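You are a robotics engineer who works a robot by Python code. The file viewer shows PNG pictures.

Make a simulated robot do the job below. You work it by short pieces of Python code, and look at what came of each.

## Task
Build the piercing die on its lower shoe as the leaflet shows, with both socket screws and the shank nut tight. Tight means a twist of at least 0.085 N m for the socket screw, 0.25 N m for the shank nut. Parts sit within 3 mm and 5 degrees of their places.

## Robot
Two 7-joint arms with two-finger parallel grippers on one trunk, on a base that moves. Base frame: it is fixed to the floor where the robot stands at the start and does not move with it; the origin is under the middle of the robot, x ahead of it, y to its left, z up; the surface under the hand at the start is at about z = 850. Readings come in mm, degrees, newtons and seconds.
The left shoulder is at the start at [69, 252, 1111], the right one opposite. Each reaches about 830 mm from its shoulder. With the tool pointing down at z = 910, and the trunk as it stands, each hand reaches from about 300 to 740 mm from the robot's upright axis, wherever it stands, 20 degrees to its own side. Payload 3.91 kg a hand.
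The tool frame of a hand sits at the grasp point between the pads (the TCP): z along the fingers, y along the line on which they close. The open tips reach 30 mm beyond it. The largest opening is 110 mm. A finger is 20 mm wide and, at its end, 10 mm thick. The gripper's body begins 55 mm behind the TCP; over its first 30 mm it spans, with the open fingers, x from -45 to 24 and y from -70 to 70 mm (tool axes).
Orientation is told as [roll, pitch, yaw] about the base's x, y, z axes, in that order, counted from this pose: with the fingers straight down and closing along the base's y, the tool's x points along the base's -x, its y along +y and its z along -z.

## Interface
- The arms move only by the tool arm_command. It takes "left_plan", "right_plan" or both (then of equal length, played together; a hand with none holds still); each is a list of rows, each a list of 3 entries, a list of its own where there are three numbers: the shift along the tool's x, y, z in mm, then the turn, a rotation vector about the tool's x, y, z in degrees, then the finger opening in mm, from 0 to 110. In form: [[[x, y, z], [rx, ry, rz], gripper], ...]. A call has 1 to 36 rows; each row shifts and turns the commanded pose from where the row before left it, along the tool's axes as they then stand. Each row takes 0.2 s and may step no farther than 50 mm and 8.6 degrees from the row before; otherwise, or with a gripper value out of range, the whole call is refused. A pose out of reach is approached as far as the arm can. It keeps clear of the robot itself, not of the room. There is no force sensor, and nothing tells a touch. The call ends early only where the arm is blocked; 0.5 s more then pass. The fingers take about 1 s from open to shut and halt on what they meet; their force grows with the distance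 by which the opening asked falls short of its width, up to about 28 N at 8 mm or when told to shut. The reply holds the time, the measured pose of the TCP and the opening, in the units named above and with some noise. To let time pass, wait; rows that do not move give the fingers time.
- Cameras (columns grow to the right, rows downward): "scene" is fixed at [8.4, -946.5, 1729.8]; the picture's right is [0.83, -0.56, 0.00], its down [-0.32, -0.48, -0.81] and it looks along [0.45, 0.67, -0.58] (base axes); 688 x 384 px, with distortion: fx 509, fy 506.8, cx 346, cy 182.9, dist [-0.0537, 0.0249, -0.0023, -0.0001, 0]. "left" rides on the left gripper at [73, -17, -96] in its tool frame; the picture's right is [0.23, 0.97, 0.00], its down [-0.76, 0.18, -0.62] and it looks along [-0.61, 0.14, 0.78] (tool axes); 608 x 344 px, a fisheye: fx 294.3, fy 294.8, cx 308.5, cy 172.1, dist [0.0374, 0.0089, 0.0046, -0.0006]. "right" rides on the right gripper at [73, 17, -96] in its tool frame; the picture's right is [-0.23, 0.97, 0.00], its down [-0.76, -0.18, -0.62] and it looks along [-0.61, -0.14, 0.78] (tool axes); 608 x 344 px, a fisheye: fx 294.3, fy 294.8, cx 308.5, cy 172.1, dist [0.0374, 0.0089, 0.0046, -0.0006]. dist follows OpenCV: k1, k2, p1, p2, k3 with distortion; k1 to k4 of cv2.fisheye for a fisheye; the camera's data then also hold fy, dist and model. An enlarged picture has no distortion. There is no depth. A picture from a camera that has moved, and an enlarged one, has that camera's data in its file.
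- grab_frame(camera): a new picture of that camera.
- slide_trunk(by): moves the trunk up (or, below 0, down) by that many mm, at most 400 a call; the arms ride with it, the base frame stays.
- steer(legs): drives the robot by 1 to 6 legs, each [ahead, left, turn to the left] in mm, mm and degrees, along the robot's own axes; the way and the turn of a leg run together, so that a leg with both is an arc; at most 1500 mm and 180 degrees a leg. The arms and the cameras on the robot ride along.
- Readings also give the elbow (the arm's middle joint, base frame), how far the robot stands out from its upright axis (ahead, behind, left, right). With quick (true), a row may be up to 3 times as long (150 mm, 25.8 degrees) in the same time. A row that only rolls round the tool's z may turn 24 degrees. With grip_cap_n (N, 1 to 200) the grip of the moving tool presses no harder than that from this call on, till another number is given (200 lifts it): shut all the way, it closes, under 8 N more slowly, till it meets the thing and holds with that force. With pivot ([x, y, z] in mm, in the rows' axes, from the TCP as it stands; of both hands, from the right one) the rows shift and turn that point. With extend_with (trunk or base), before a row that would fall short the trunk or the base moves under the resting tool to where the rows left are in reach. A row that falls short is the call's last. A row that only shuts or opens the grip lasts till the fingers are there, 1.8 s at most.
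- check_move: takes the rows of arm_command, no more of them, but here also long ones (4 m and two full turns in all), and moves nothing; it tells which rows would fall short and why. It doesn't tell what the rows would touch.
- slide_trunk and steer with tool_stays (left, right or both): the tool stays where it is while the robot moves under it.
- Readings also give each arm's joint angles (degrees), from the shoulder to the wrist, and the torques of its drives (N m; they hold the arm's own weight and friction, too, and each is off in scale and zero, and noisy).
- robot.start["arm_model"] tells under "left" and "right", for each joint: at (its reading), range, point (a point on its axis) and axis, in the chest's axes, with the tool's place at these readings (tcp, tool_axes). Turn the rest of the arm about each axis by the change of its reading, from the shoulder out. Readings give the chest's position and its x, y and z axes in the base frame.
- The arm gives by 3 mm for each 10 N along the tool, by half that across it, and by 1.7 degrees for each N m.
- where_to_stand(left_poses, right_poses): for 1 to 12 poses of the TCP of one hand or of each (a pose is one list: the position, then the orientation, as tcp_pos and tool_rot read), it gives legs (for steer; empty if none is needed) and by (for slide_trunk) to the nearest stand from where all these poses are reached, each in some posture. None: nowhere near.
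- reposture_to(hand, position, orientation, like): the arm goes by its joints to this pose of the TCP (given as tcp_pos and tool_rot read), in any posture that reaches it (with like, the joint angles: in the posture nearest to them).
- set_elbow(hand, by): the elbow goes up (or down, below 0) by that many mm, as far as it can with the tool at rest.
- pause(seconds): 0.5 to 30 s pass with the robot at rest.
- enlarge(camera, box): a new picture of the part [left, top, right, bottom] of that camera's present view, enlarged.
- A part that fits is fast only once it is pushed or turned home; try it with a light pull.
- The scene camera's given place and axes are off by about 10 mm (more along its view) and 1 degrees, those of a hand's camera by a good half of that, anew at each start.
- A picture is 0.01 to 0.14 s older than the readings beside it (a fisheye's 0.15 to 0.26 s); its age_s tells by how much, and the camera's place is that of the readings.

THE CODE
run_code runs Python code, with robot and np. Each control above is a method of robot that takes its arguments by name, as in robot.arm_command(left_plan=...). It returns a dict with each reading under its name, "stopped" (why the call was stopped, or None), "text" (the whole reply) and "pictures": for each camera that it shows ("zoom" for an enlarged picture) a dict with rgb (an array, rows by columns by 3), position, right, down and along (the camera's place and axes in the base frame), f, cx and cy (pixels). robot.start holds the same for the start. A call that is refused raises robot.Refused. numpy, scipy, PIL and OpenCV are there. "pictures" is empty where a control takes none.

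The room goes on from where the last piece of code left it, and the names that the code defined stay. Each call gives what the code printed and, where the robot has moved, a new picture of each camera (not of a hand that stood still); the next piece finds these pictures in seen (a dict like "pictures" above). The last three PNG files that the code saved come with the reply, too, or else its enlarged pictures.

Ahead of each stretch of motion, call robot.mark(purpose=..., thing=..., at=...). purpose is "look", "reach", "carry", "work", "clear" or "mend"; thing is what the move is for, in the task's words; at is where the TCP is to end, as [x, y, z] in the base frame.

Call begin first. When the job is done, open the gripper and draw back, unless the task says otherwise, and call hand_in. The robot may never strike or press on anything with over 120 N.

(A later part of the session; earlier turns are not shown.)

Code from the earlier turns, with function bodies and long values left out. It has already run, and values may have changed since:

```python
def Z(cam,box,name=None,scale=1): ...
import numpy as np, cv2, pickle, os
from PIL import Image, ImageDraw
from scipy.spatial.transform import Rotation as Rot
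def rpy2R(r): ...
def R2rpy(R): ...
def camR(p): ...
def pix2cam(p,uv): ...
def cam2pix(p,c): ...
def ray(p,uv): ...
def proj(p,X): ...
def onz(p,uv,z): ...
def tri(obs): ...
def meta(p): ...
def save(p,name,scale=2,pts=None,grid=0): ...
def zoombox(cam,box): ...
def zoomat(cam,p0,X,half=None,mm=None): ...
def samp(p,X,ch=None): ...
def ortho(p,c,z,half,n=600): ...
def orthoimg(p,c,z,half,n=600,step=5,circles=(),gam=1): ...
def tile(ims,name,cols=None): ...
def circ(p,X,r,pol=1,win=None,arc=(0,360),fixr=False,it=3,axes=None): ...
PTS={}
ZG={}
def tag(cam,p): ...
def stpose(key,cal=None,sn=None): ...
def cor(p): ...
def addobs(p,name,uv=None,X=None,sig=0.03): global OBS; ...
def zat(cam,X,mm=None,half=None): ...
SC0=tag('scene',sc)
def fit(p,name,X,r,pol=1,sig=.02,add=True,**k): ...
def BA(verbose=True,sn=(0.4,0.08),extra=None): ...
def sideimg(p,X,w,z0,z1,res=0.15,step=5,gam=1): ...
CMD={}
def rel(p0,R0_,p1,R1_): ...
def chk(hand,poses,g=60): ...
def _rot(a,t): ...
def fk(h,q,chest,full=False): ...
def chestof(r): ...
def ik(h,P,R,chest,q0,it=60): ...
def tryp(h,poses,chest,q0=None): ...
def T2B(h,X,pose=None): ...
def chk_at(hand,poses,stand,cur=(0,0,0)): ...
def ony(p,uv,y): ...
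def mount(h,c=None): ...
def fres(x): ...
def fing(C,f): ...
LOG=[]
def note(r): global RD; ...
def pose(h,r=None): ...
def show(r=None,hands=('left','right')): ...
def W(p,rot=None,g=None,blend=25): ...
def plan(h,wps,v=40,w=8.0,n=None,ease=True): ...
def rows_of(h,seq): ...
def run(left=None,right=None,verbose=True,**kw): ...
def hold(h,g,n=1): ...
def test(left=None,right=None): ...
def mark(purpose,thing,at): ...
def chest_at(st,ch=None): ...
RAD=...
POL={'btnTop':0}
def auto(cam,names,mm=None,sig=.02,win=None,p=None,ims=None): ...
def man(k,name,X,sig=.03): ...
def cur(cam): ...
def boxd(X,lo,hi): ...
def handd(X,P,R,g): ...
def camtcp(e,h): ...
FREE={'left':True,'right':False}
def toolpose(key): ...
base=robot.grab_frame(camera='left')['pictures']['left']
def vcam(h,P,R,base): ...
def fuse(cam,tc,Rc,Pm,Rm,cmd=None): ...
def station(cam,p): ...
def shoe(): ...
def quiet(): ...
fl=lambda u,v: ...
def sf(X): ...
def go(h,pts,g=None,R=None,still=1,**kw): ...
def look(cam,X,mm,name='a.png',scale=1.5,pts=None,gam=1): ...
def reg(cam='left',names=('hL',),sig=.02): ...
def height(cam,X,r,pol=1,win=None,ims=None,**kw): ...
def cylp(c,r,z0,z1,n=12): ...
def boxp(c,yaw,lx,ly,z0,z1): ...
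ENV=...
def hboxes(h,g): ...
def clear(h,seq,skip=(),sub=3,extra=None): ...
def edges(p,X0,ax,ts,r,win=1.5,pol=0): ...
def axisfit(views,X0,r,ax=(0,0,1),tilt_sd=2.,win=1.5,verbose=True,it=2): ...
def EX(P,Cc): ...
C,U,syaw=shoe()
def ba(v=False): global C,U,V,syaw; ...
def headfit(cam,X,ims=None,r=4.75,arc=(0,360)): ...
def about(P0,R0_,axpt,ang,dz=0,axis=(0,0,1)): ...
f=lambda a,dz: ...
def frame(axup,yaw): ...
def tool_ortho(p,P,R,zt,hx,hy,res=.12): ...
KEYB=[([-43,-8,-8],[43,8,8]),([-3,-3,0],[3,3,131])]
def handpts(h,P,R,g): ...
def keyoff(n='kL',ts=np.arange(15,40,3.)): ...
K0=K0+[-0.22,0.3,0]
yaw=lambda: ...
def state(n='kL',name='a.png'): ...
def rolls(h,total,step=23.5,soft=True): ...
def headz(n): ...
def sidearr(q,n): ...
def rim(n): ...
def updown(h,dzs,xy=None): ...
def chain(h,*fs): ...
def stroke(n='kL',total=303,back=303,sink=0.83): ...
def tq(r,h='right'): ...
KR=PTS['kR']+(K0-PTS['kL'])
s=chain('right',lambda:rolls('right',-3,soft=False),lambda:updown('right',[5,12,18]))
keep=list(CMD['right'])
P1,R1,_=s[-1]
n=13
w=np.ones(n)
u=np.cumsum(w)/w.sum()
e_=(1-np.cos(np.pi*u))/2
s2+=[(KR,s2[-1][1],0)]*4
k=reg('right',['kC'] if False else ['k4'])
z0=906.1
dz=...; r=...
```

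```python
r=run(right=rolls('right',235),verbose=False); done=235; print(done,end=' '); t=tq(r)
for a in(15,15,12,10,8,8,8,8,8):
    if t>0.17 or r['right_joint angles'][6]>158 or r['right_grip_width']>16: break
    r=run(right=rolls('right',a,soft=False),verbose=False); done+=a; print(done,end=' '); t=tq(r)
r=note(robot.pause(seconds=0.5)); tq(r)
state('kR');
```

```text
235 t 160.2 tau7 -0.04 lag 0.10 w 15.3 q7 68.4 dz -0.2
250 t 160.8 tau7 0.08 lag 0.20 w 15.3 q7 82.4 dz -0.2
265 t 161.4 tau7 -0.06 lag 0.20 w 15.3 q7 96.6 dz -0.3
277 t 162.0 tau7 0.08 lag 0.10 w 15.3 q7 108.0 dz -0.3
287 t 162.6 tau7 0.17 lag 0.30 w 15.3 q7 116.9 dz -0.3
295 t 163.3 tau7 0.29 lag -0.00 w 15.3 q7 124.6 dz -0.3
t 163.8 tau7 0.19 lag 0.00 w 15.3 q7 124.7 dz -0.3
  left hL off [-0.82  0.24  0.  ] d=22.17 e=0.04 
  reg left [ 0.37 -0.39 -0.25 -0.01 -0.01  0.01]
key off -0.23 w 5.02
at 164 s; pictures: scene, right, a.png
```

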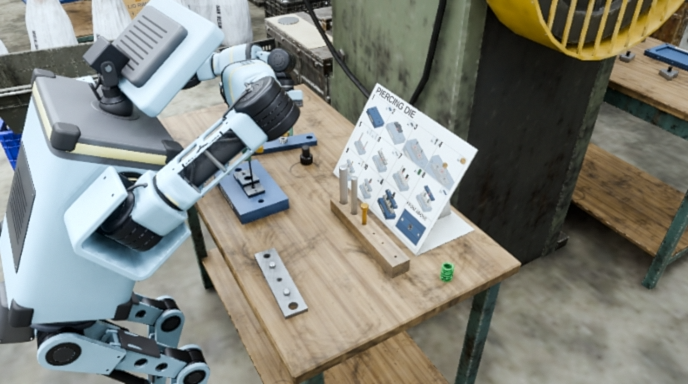

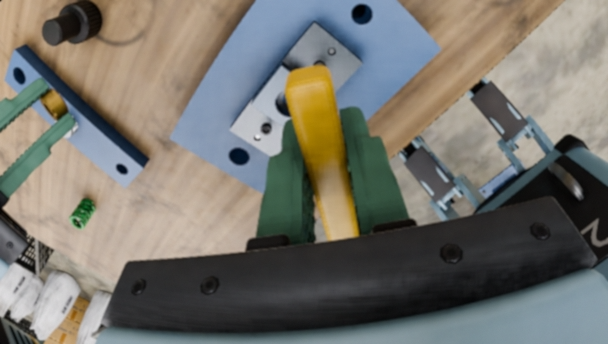

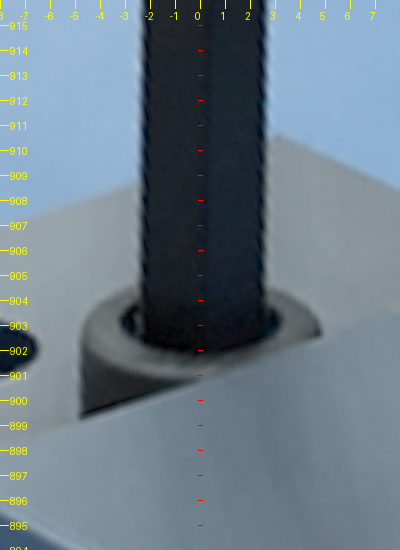

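```python
ENV['scrR']=cylp(PTS['kR'],4.8,897,903); ENV.pop('lefthand')
KH=PTS['rk2']+(PTS['rk2']-PTS['rk1'])/40*55
mark('carry','hex key',KH+[0,0,96])
s=chain('right',lambda:rolls('right',-3,soft=False),lambda:updown('right',[5,12,20]))
run(right=s,verbose=False); FREE['right']=True
y0=-218.4; P1=CMD['right'][0]; print(yaw())
sr=plan('right',[W(P1+[10,-30,18],[0,0,y0+25],blend=20),W([460,-120,1068],[0,0,y0+110],blend=60),W([520,-280,1062],[0,0,-25],blend=50),W(KH+[0,0,150],[0,0,-3.5],blend=15),W(KH+[-0.3,0,135])],v=40,w=15)
print(len(sr),clear('right',[(a,b,15) for a,b,c in sr],extra=KEYB))
Rbt=rpy2R([0,0,-110]); Hb=PTS['kC']+[0,0,41.5]
sl=plan('left',[W(Hb+[25,12,28],Rbt,blend=25),W(Hb)],v=26,w=5)
sl=hold('left',0,len(sr)-len(sl))+sl
print(len(sl),clear('left',[(a,b,23) for a,b,c in sl]))
print([round(float(np.linalg.norm(handpts('left',a[0],a[1],23)[:,None]-handpts('right',b[0],b[1],15)[None],axis=2).min())) for a,b in zip(sl,sr)])
print(robot.check_move(left_plan=rows_of('left',sl),right_plan=rows_of('right',sr))['text'])
```

```text
141.60000000000005
17 {'rack': 3.9}
17 {'block': 11.4, 'scrR': 26.2, 'scrL': 26.4, 'shoe': 35.4}
[142, 153, 175, 203, 220, 237, 260, 280, 274, 270, 273, 284, 299, 307, 322, 333, 332]
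every row is in reach
at 165 s; pictures: scene, right
```

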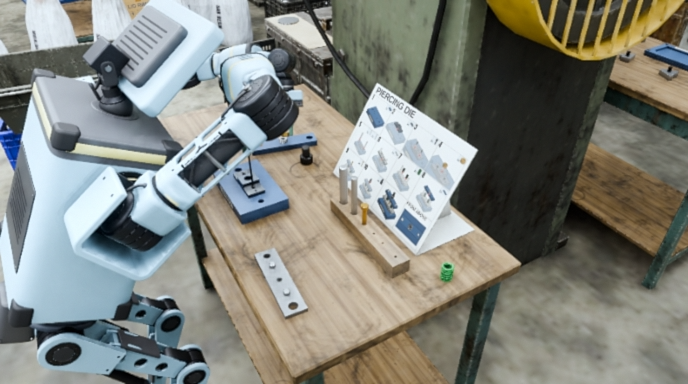

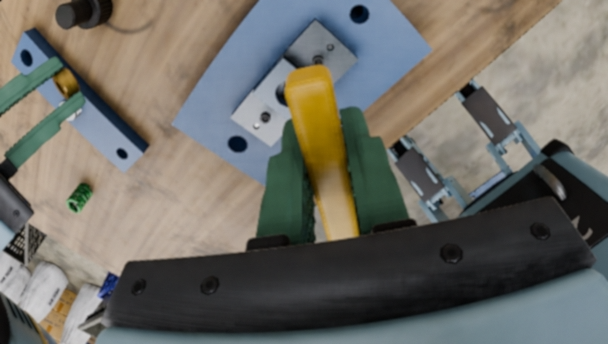

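```python
r=run(right=sr+[sr[-1]]*3,left=sl+[sl[-1]]*3,quick=True)
ks=look('scene',KH+[0,0,15],30,'a.png',pts=[KH,KH+[0,0,6]])
qs=look('scene',PTS['kC']+[0,0,8],45,'b.png',pts=[PTS['kC']])
ql=look('left',PTS['kC']+[0,0,5],35,'c.png',pts=[PTS['kC']])
```

```text
t 169.2 stopped None base [1.2, 141.3, -0.6] chest [54.3, 141.8, 1117.3]
  left [412.4 170.5 950.2] [-0.1, -0.3, -110.0] w 22.3 | meas-cmd [ 0.34 -2.09 -0.2 ] [-0.25  0.2  -0.  ] 
     q [129.4, 20.1, -95.2, 112.2, 98.5, -84.7, -18.6] tau [15.52, 1.27, 7.25, -2.62, -0.06, -0.09, -0.03]
  right [ 574.7 -291.8 1022.7] [-0.1, 0.0, -3.7] w 15.3 | meas-cmd [-0.1   0.17 -1.19] [-0.1   0.01 -0.2 ] 
     q [134.0, 54.8, -95.1, 74.6, -83.7, 99.1, -156.6] tau [17.37, -5.33, 7.94, -1.72, 0.13, 0.13, 0.06]
at 169 s; pictures: scene, right, left, a.png, b.png, c.png
```

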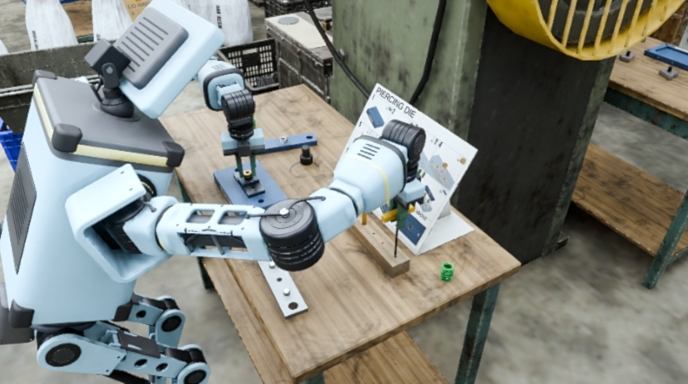

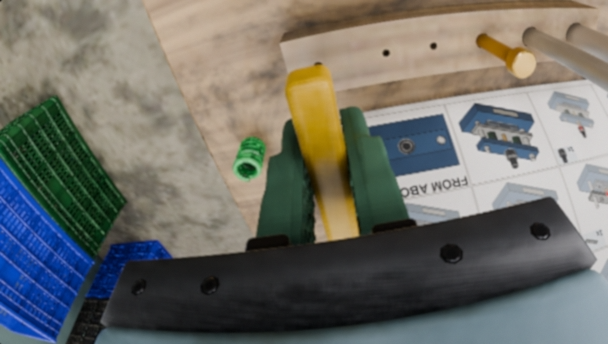

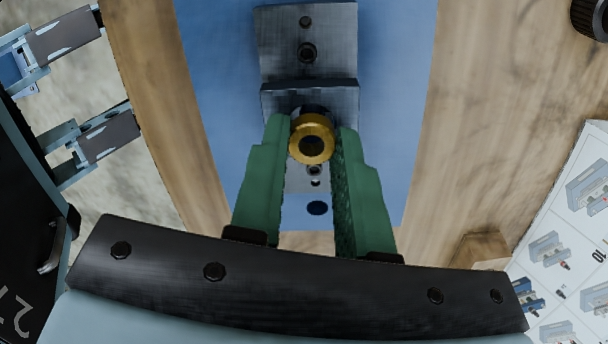

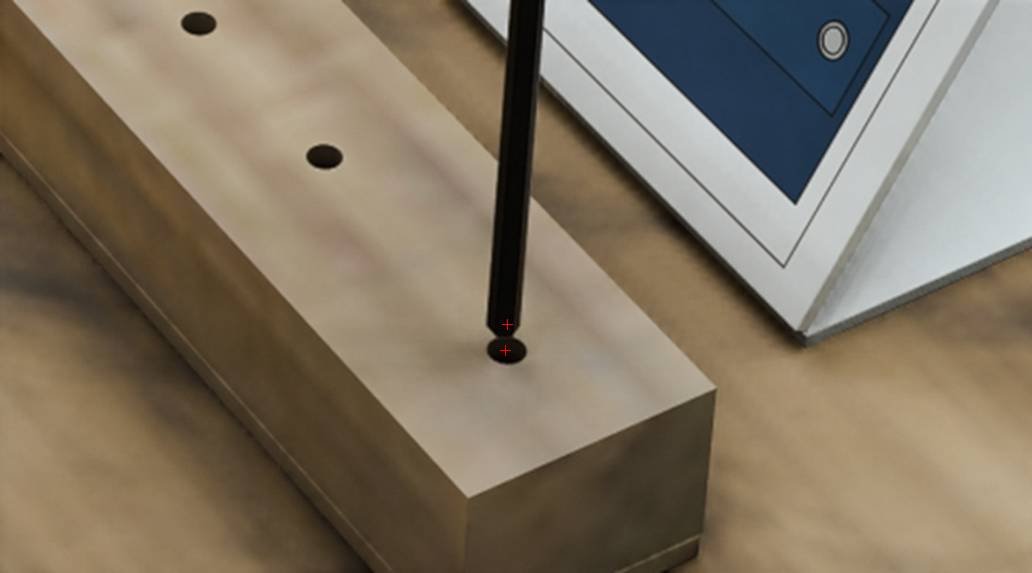

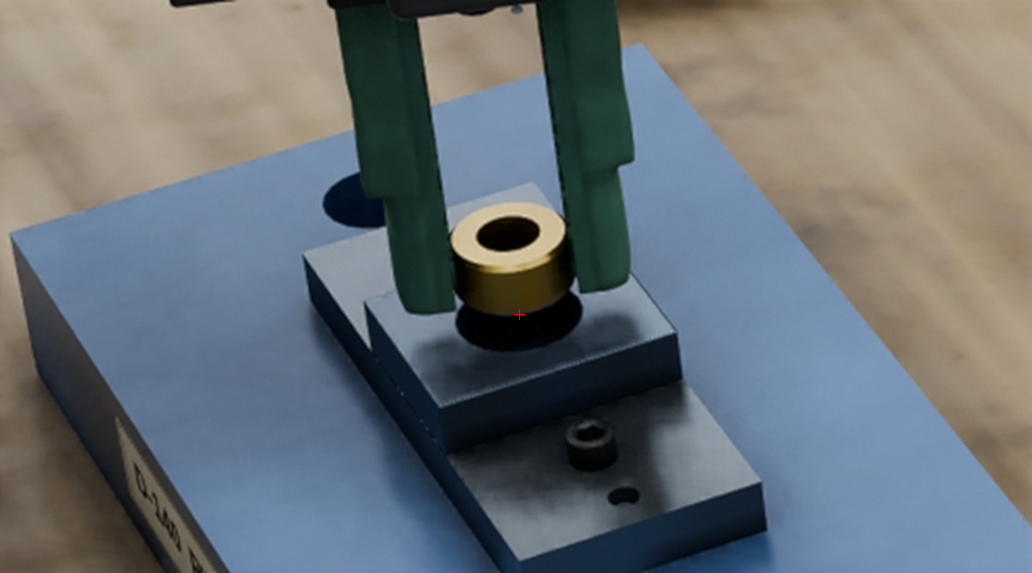

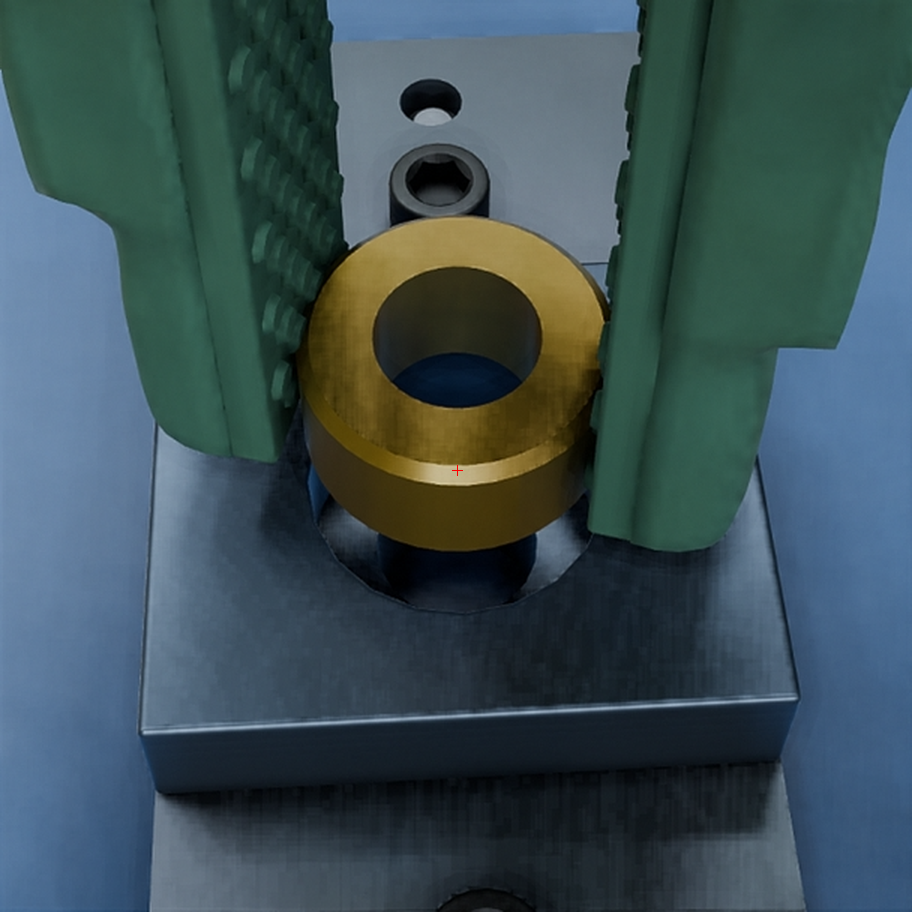

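```python
RAD.update(kC=12.3)
for n in('k1','k4','hR'): auto('left',[n],sig=.03)
auto('scene',['k4'],sig=.01);auto('scene',['hR'],sig=.01)
PTS['btnH']=PTS['kC']+[0,0,18];RAD['btnH']=6.3;POL['btnH']=0
ims=[];auto('left',['btnH'],ims=ims,win=2,sig=.03);auto('scene',['btnH'],ims=ims,win=2.5,sig=.008)
PTS['rkK']=KH.copy();RAD['rkK']=3.4;ZG['rk']+=['rkK'];auto('scene',['rkK'],ims=ims,sig=.01)
for n in('rk1','rk2'): pk=auto('right',[n],sig=.03)
ba(); print('button',PTS['btnH']-PTS['kC']); P,R=toolpose(ql['key']); print('left tool-cmd',P-CMD['left'][0],R2rpy(R),'button in tool',R.T@(PTS['btnH']-P))
ql=cor(ql);qs=cor(qs);ks=cor(ks)
ims+=[sideimg(qs,PTS['btnH'],16,900,938,res=.1,step=2)]
e=edges(ks,PTS['rkK'],[0,0,1],np.arange(9,30,3.),2.7,2.); print('key',np.median([a[2] for a in e]),e[0][1]); print('right tool - hole',toolpose(pk['key'])[0]-PTS['rkK'])
tile(ims,'a.png')
```

```text
left k1 off [0.06 1.3  0.  ] d=5.43 e=0.08 REJECT
  left k4 off [ 0.05 -0.04  0.  ] d=6.48 e=0.02 
  left hR off [-0.07  0.06  0.  ] d=17.24 e=0.03 
  scene k4 off [ 0.02 -0.05  0.  ] d=6.19 e=0.07 
  scene hR off [-0.07  0.25  0.  ] d=16.98 e=0.04 
  left btnH off [-0.08 -1.2   0.  ] d=12.86 e=0.01 
  scene btnH off [0.82 2.15 0.  ] d=12.27 e=0.06 
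  scene rkK off [0.17 0.1  0.  ] d=6.58 e=0.05 
  right rk1 off [ 0.61 -0.03  0.  ] d=6.35 e=0.01 
  right rk2 off [ 0.65 -0.36  0.  ] d=6.34 e=0.01 
cost 57.2 n 171
left [-0.41 -4.38 -1.2  -0.53 -0.31 -0.4 ] +- [0.19 0.37 0.42 0.05 0.05 0.05]
right [-8.86  0.81  1.94  0.08  0.23 -0.26] +- [0.21 0.39 0.44 0.07 0.06 0.05]
scene [ -4.38   1.85 -15.23  -0.3   -0.35  -0.04] +- [1.84 1.89 1.46 0.08 0.08 0.07]
button [ 0.04 -0.1  19.59]
left tool-cmd [-0.18 -0.56 -0.17] [  -0.05   -0.14 -110.03] button in tool [ 0.58  0.09 21.63]
key 0.8691312666838076 [-0.75  0.66  0.  ]
right tool - hole [ -0.94   0.34 134.24]
at 169 s; pictures: a.png
```

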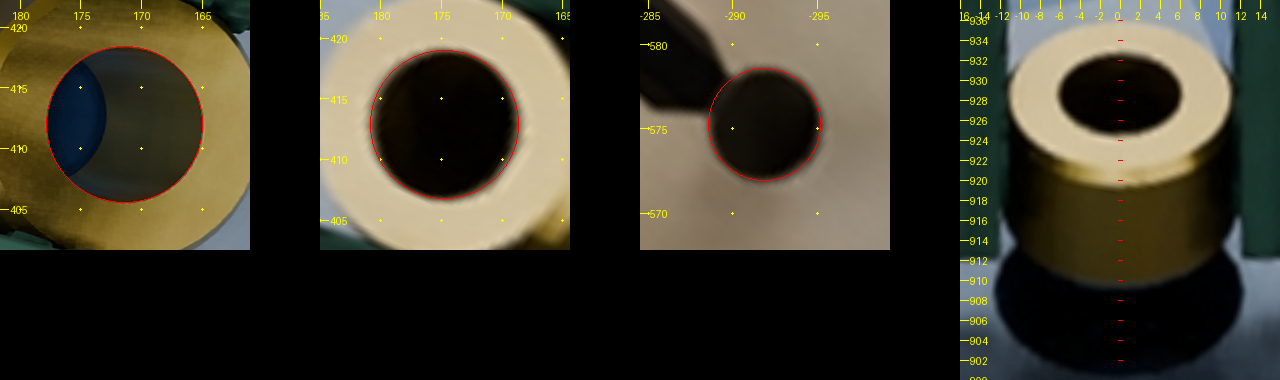

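```python
B0=CMD['left'][0]+[-0.04,0.1,0]; Kp=CMD['right'][0]+[0.9,-0.35,0]
mark('carry','die button',B0+[0,0,-10.8])
sl=[(B0+[0,0,d],CMD['left'][1],0) for d in(-3,-6,-8,-9.5,-10.8)]
sr=[(Kp+[0,0,d],CMD['right'][1],0) for d in(-2,-5,-8,-11,-14)]
FREE.update(left=False,right=False)
r=run(left=sl+[sl[-1]]*2,right=sr+[sr[-1]]*2)
qs=look('scene',PTS['kC']+[0,0,5],30,'a.png'); ks=look('scene',KH+[0,0,15],30,'b.png')
```

```text
t 170.7 stopped None base [1.2, 141.2, -0.6] chest [54.3, 141.7, 1117.3]
  left [412.6 171.6 940.3] [0.0, -0.3, -110.0] w 22.3 | meas-cmd [ 0.58 -1.09  0.7 ] [-0.28  0.1   0.  ] 
     q [128.5, 20.1, -95.9, 112.5, 97.2, -84.0, -18.2] tau [15.28, 1.06, 7.05, -2.15, 0.16, -0.12, -0.02]
  right [ 576.2 -291.9 1008.3] [-0.1, 0.0, -3.7] w 15.3 | meas-cmd [ 0.5   0.42 -1.59] [-0.1   0.01 -0.2 ] 
     q [132.6, 55.0, -95.3, 75.0, -84.2, 97.7, -156.5] tau [16.7, -4.7, 8.28, -1.5, 0.22, 0.01, -0.02]
at 171 s; pictures: scene, right, left, a.png, b.png
```

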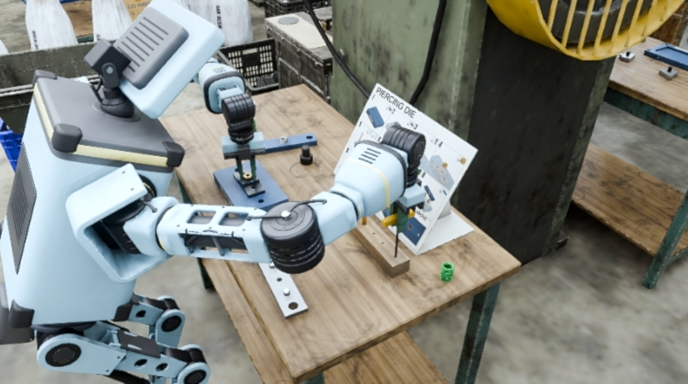

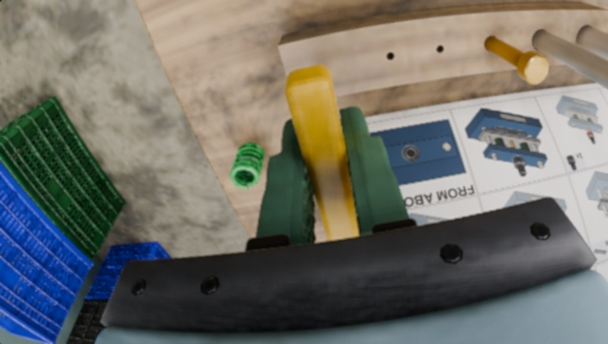

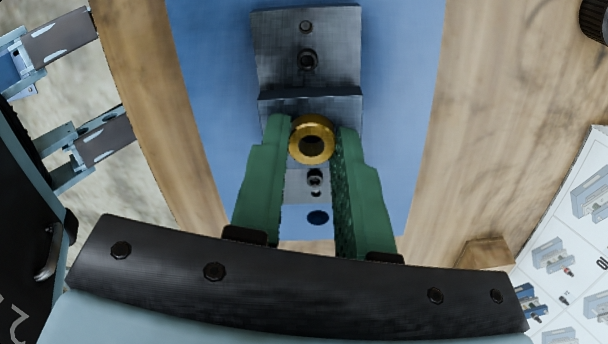

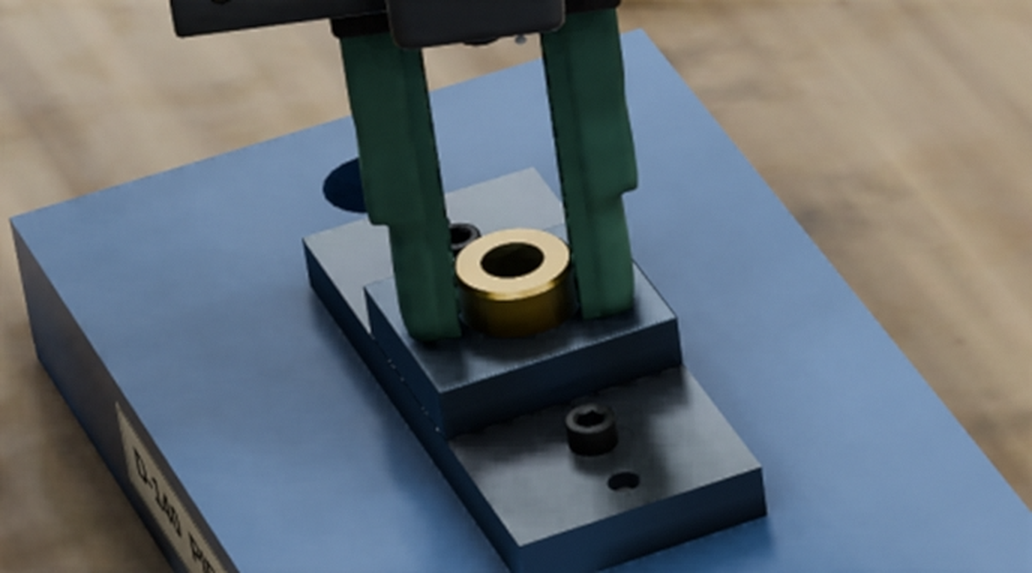

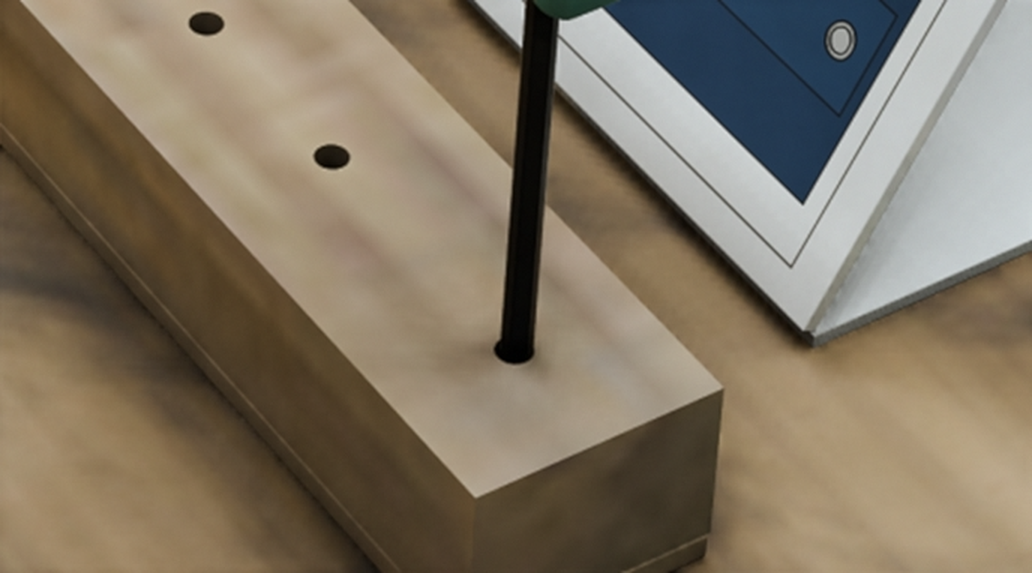

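```python
sr=[(np.r_[Kp[:2],z],CMD['right'][1],0) for z in(1000,991,986.5,984.7)]
r=run(right=sr)
mark('clear','die button',B0)
r=run(left=hold('left',32,3),right=hold('right',32,3))
FREE.update(left=True,right=True)
qs=look('scene',PTS['kC']+[0,0,5],30,'a.png')
print(height('scene',PTS['kC']+[0,0,8],6.2,pol=0,win=3),height('scene',PTS['kC']+[0,0,0],6.2,pol=0,win=3))
```

```text
t 171.7 stopped None base [1.2, 141.3, -0.6] chest [54.3, 141.7, 1117.3]
  right [ 576.  -293.5  984.8] [-0.1, 0.0, -3.8] w 15.3 | meas-cmd [ 0.3  -1.18  0.1 ] [-0.1   0.01 -0.3 ] 
     q [130.2, 55.8, -95.5, 76.1, -84.9, 95.0, -156.2] tau [16.87, -4.58, 8.6, -2.37, 0.08, -0.02, -0.02]
t 173.1 stopped None base [1.2, 141.2, -0.6] chest [54.0, 141.8, 1117.3]
  left [412.5 171.8 940.3] [0.0, -0.3, -110.0] w 32.4 | meas-cmd [ 0.48 -0.89  0.7 ] [-0.28  0.1   0.  ] 
     q [128.5, 20.1, -95.9, 112.5, 97.1, -84.1, -18.2] tau [14.39, 0.27, 6.34, -2.57, -0.11, 0.03, -0.03]
  right [ 575.4 -292.3  985.3] [-0.1, 0.0, -3.2] w 32.2 | meas-cmd [-0.3   0.02  0.6 ] [-0.1   0.01  0.3 ] 
     q [130.1, 55.6, -95.5, 76.0, -84.9, 95.0, -156.7] tau [16.31, -4.84, 7.69, -1.03, 0.13, 0.12, 0.06]
(np.float64(918.0805118455387), array([-0.21,  0.08]), np.float64(16.017406132017094), np.float64(0.545650853662492)) (np.float64(908.5376280983969), array([-0.01,  0.  ]), np.float64(12.297267323591322), np.float64(0.049195496558879004))
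at 173 s; pictures: scene, right, left, a.png
```

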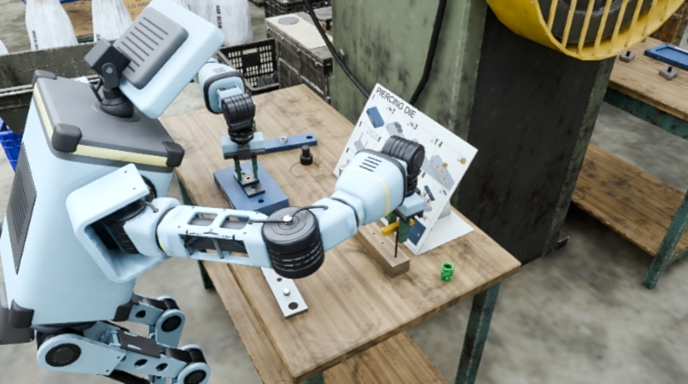

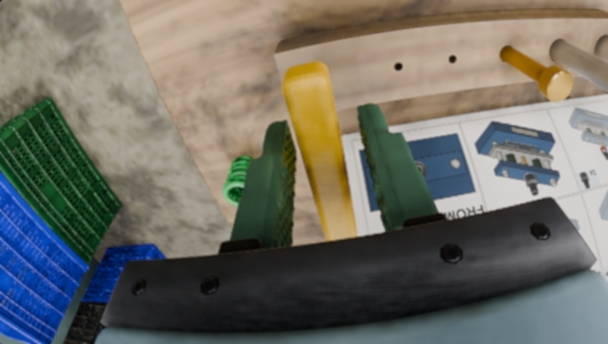

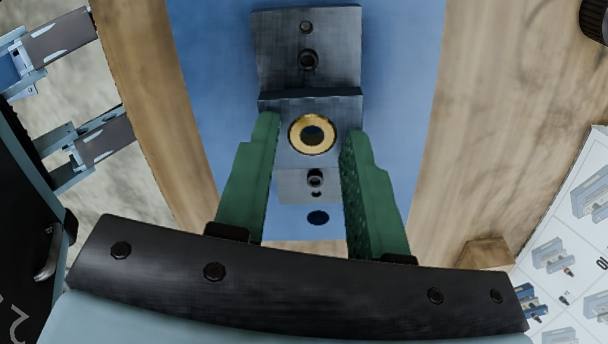

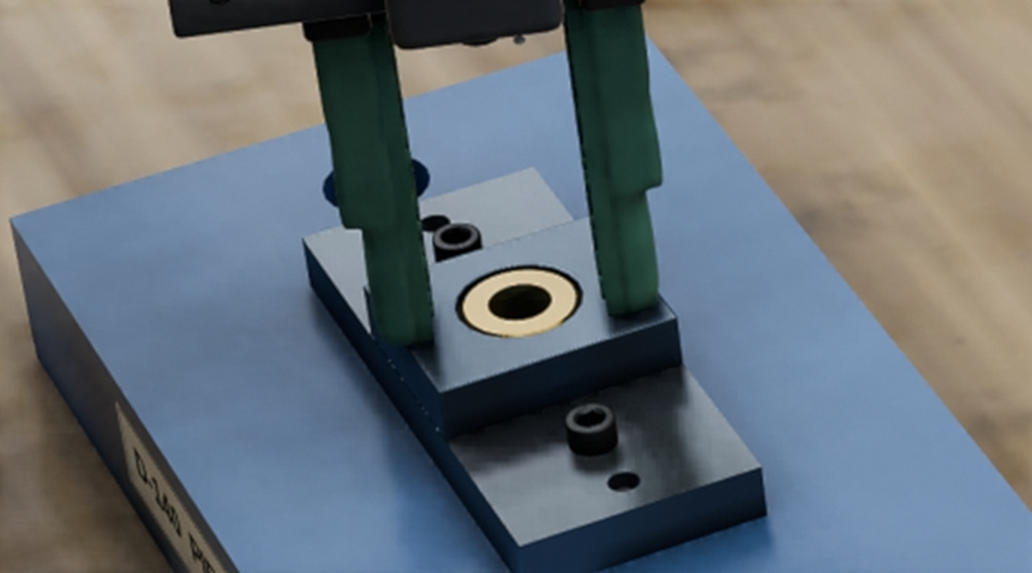

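```python
ENV['key']=np.r_[boxp([574,-292],-3.5,90,20,975,993),cylp([575,-292],3,889,975)]
OBSP=np.array([555,385,1025.]); OBSR=rpy2R([0,-30,-133])
q=vcam('left',OBSP,OBSR,base); T=[PTS['hL'],PTS['hR'],PTS['hL']+[0,0,120],PTS['hR']+[0,0,120],PTS['kC']]; print(q['position'].round(),proj(q,T).round().tolist())
Gp=PTS['pB']+[0.3,-0.2,-10]; Rp=rpy2R([0,0,-3.5])
sr=plan('right',[W(CMD['right'][0]+[0,0,68],blend=25),W(Gp+[0,0,62],Rp,40,blend=25),W(Gp)],v=40)
sl=plan('left',[W(CMD['left'][0]+[0,0,45],blend=30),W(OBSP,OBSR,110)],n=len(sr))
print(len(sr),clear('right',sr),clear('left',sl),robot.check_move(left_plan=rows_of('left',sl),right_plan=rows_of('right',sr))['text'])
mark('reach','thick guide post',Gp)
r=run(left=sl+[sl[-1]]*2,right=sr+[sr[-1]]*2)
qr=look('right',PTS['pB']+[0,0,-30],50,'a.png',pts=[PTS['pB']])
```

```text
[ 619.  481. 1068.] [[280.0, 114.0], [339.0, 171.0], [262.0, 214.0], [332.0, 244.0], [312.0, 163.0]]
11 {'key': 5.7, 'pB': 5.8, 'pS': 10.2} {'block': 5.3, 'scrR': 23.2, 'scrL': 23.3, 'shoe': 29.3} every row is in reach
t 176.6 stopped None base [1.2, 141.2, -0.6] chest [52.2, 142.3, 1122.5]
  left [ 555.1  384.  1023.7] [0.0, -30.1, -132.6] w 110.2 | meas-cmd [ 0.1 -1.  -1.3] [-0.07  0.07  0.4 ] 
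     q [121.8, 40.0, -81.1, 70.8, 119.2, -105.3, -94.5] tau [18.55, -0.43, 6.75, -1.54, 0.46, -0.17, 0.03]
  right [587.5 -48.9 994.4] [0.1, -0.3, -3.3] w 40.2 | meas-cmd [-1.71 -0.5  -1.67] [ 0.08 -0.31  0.2 ] 
     q [128.7, 31.7, -93.0, 80.9, -82.2, 93.3, -127.7] tau [19.52, -3.02, 8.19, -2.02, 0.13, 0.0, 0.0]
at 177 s; pictures: scene, right, left, a.png
```

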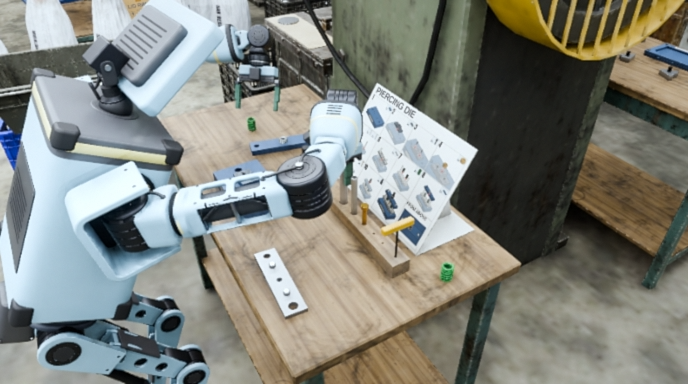

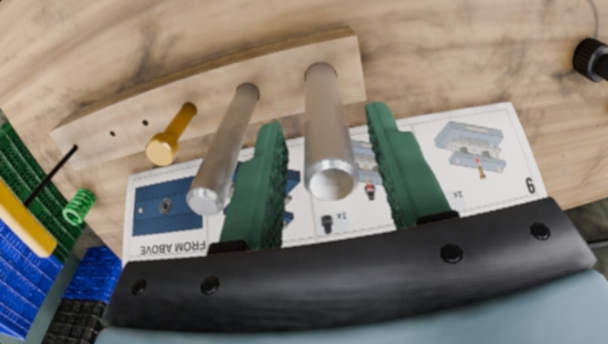

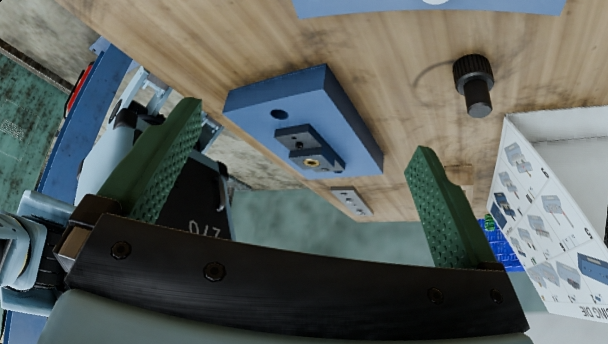

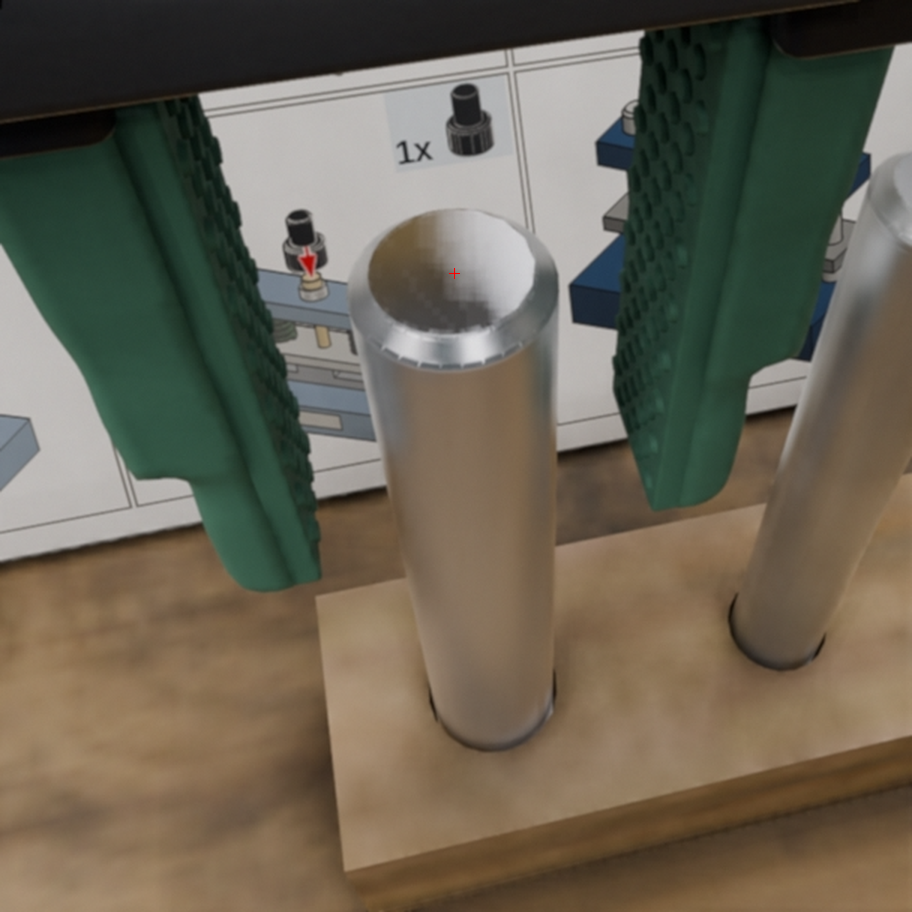

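```python
r=run(right=hold('right',0),verbose=False); print(r['right_grip_width'])
ENV.pop('pB'); ENV['lefthand']=handpts('left',*CMD['left'])
POSTB=[([-10.6,-10.6,-10],[10.6,10.6,145])]
Hp=PTS['hL']+[0.5,-0.4,152]
mark('carry','thick guide post',Hp+[0,0,-45])
s=chain('right',lambda:updown('right',[8,24,44]),lambda:plan('right',[W(Gp+[0,0,78],blend=20),W(Hp+[0,0,32],blend=25),W(Hp)],v=42))
print(len(s),clear('right',[(a,b,21) for a,b,c in s[3:]],extra=POSTB),test(right=s))
if 18<r['right_grip_width']<23:
    r=run(right=s+[s[-1]]*3)
    auto('left',['hL']);auto('left',['hR']);auto('left',['k1']);auto('right',['k4']);auto('right',['hR'])
    ql=look('left',PTS['hL']+[0,0,55],75,'a.png'); qr=look('right',PTS['hL']+[0,0,50],45,'b.png')
```

```text
21.8
15 {'rack': 0.0, 'block': 17.1, 'pS': 28.0, 'scrL': 36.3} every row is in reach
t 181.1 stopped None base [1.2, 141.3, -0.6] chest [53.4, 141.8, 1122.1]
  right [ 418.5  260.8 1036.2] [-0.1, -0.2, -3.4] w 21.8 | meas-cmd [ 0.81  0.57 -0.99] [-0.11 -0.19  0.1 ] 
     q [136.7, -6.0, -89.4, 82.7, -72.4, 90.9, -87.9] tau [17.49, 1.26, 9.44, -3.46, 0.2, 0.04, -0.07]
  left hL off [ 0.2  -0.07  0.  ] d=22.00 e=0.07 
  left hR off [ 0.05 -0.08  0.  ] d=17.09 e=0.08 
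  left k1 off [ 0.18 -0.2   0.  ] d=6.37 e=0.05 
  right k4 off [ 0.54 -1.09  0.  ] d=6.38 e=0.02 
  right hR off [ 0.4 -1.   0. ] d=17.15 e=0.02
at 181 s; pictures: scene, right, a.png, b.png
```

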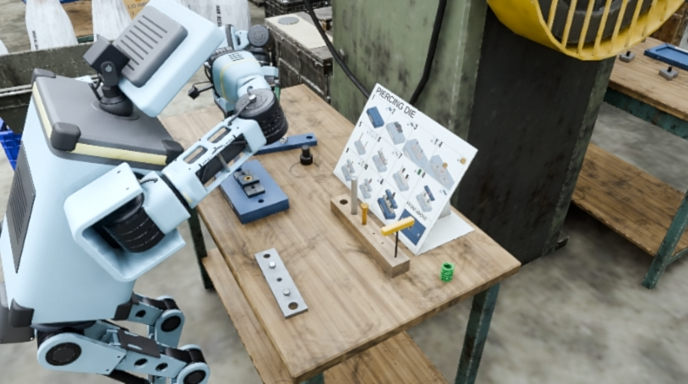

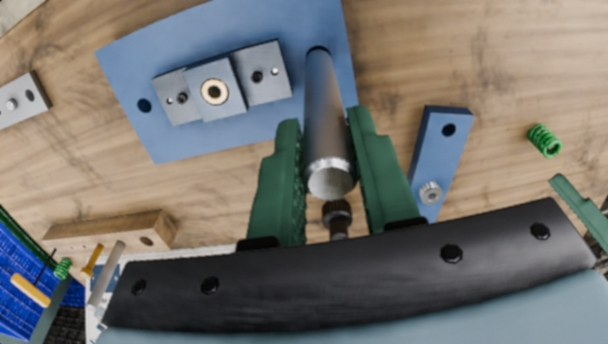

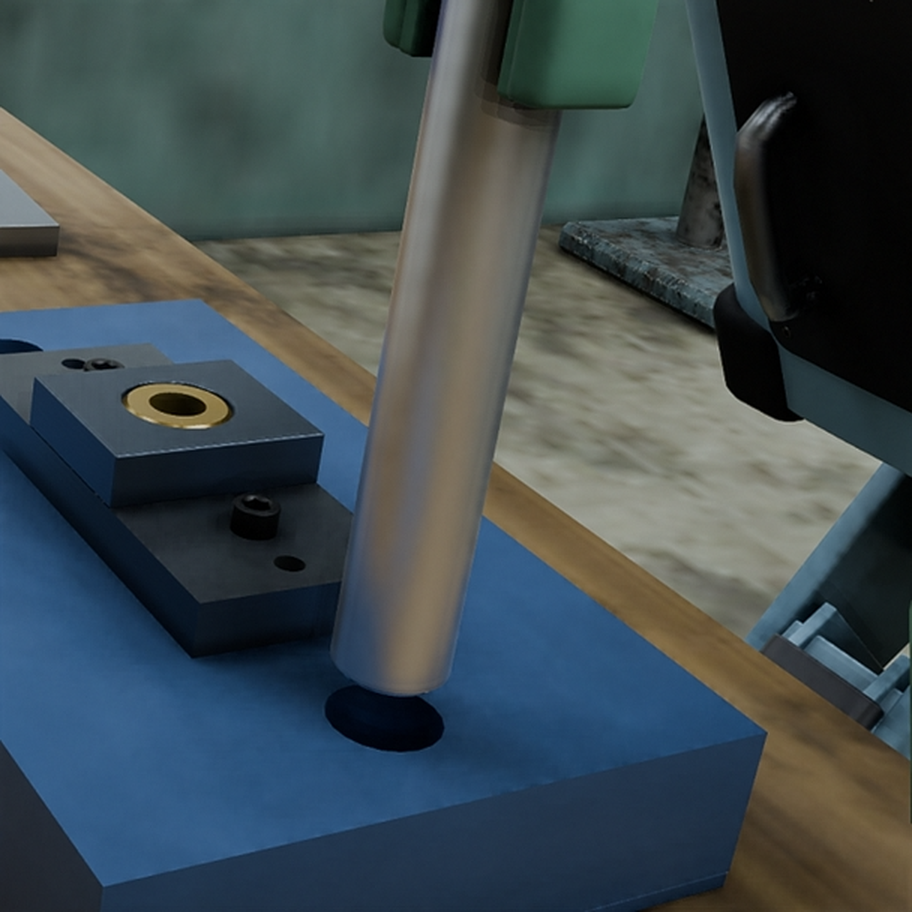

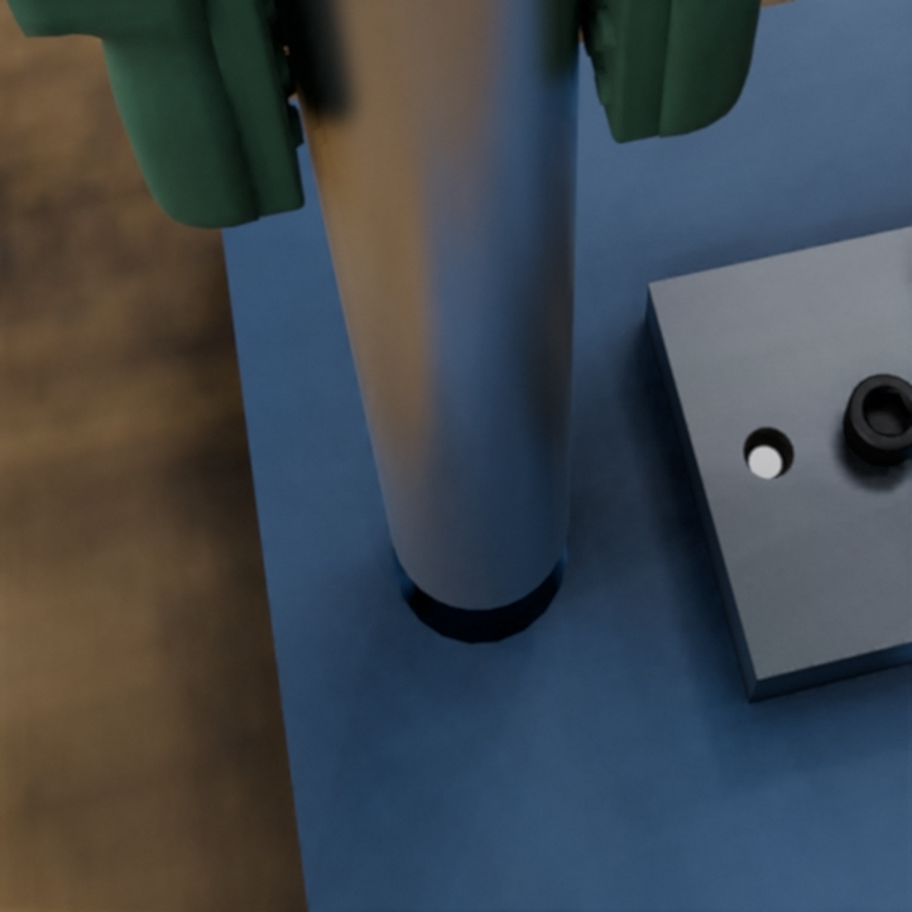

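```python
ba(); ql,qr=cor(ql),cor(qr)
X,ax=axisfit([(ql,np.arange(6,100,8.)),(qr,np.arange(6,75,6.))],PTS['hL']+[0,0,12],10.8,win=2.5)
print('axis',X-PTS['hL'],np.degrees(ax[:2]),'tool-cmd',toolpose(qr['key'])[0]-CMD['right'][0])
sideimg(ql,X,16,872,915,res=.08,step=2).save('a.png')
```

```text
cost 59.3 n 176
left [-0.42 -4.45 -1.09 -0.54 -0.3  -0.4 ] +- [0.18 0.36 0.41 0.05 0.05 0.05]
right [-8.86  0.76  2.05  0.09  0.24 -0.25] +- [0.2  0.39 0.44 0.07 0.06 0.04]
scene [ -4.41   2.01 -15.    -0.3   -0.35  -0.04] +- [1.83 1.87 1.45 0.08 0.08 0.07]
   left n 9 of 12 width 21.79 off [-0.03  0.18 -0.01  0.1   0.04 -0.04 -0.05 -0.05  0.05]
   right n 11 of 12 width 22.27 off [-0.07 -0.03  0.11 -0.02 -0.01 -0.01 -0.02 -0.02 -0.02 -0.02 -0.02]
axis [ 1.01 -0.08 12.  ] [0.04 0.09] tool-cmd [ 0.09  0.51 -0.82]
at 181 s; pictures: a.png
```

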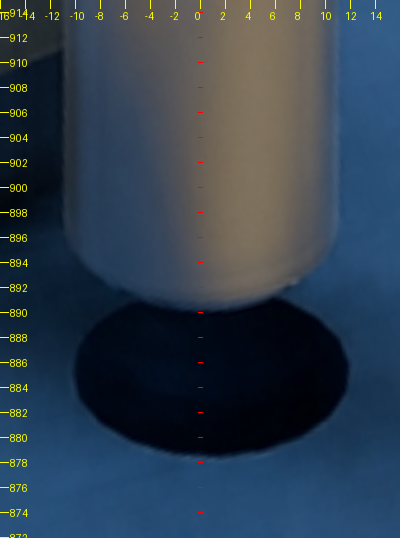

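```python
A0=CMD['right'][0]+[-1.0,0.08,0]; FREE['right']=False
go('right',[A0+[0,0,d] for d in(-5,-9,-12,-15,-18,-21)],still=1);
```

```text
t 182.6 stopped None base [1.2, 141.3, -0.6] chest [53.4, 141.9, 1122.1]
  right [ 417.3  259.4 1016.2] [0.2, -0.1, -3.3] w 21.8 | meas-cmd [ 0.61 -0.91  0.01] [ 0.19 -0.11  0.2 ] 
     q [134.9, -5.8, -90.8, 84.3, -74.1, 89.0, -87.0] tau [17.06, 0.93, 9.48, -3.62, 0.19, 0.46, -0.01]
at 183 s; pictures: scene, right
```

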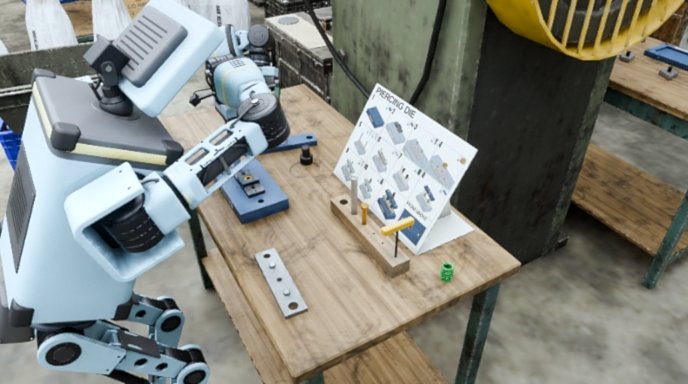

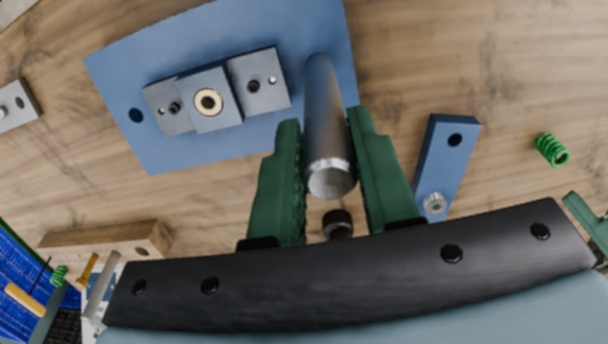

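```python
mark('work','thick guide post',A0+[0,0,-46])
def pushrep(r,h='right'):
    P,R=pose(h,r); print('t',r['time'],'cmd z %.1f'%CMD[h][0][2],'meas-cmd',P-CMD[h][0],'tau',r[h+'_joint torques'][:4],'w',r[h+'_grip_width']); return P[2]-CMD[h][0][2]
for ds in[(-27,-32,-36),(-39,-42),(-45,-47),(-49,-51)]:
    r=go('right',[A0+[0,0,d] for d in ds],still=0,verbose=False); dz=pushrep(r)
    if dz>4.5: break
```

```text
t 183.5 cmd z 1001.2 meas-cmd [ 0.51 -0.21 -0.59] tau [16.92, 0.62, 9.63, -3.38] w 21.8
t 184.2 cmd z 995.2 meas-cmd [ 1.31 -0.31 -1.09] tau [17.93, -0.35, 9.19, -3.08] w 21.8
t 184.8 cmd z 990.2 meas-cmd [-1.39  0.59  3.51] tau [13.51, -1.64, 6.18, -2.13] w 21.8
t 185.5 cmd z 986.2 meas-cmd [-1.59  0.59  7.51] tau [9.96, -2.0, 3.75, -1.42] w 21.8
at 186 s; pictures: scene, right
```

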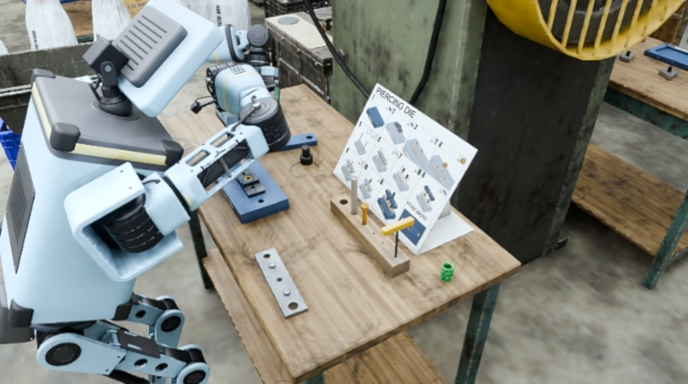

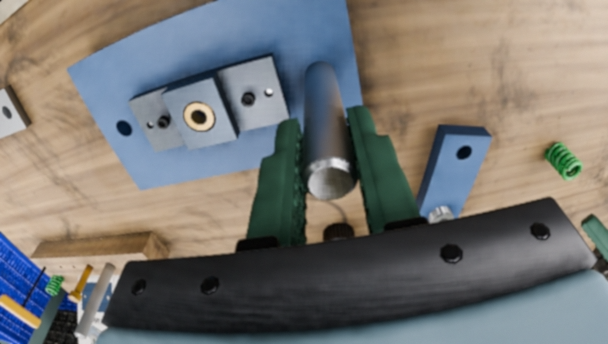

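```python
s0=cor(SC0); LBR=onz(s0,[414,254.5],851); o,d=ray(s0,[476,149]); LTR=o+d[0]*((LBR-o)@U)/(d[0]@U)
LU=(LTR-LBR)/np.linalg.norm(LTR-LBR); print(LBR,LTR,np.linalg.norm(LTR-LBR))
def leafimg(a0,a1,b0,b1,res=.1,cam='scene'):
    """a: from the right edge to the left, b: up the board"""
    c=LBR+U*(a0+a1)/2+LU*(b0+b1)/2; q=cor(zat(cam,c,mm=max(a1-a0,b1-b0)*.62))
    A=np.arange(a1,a0,-res); Bb=np.arange(b1,b0,-res); G=LBR+A[None,:,None]*U+Bb[:,None,None]*LU
    return Image.fromarray(np.nan_to_num(samp(q,G)).astype(np.uint8))
leafimg(105,210,5,100,.09).save('a.png'); leafimg(105,210,92,187,.09).save('b.png')
```

```text
[ 644.05 -282.53  851.  ] [ 796.32 -291.5  1112.82] 303.0111083889715
at 186 s; pictures: a.png, b.png
```

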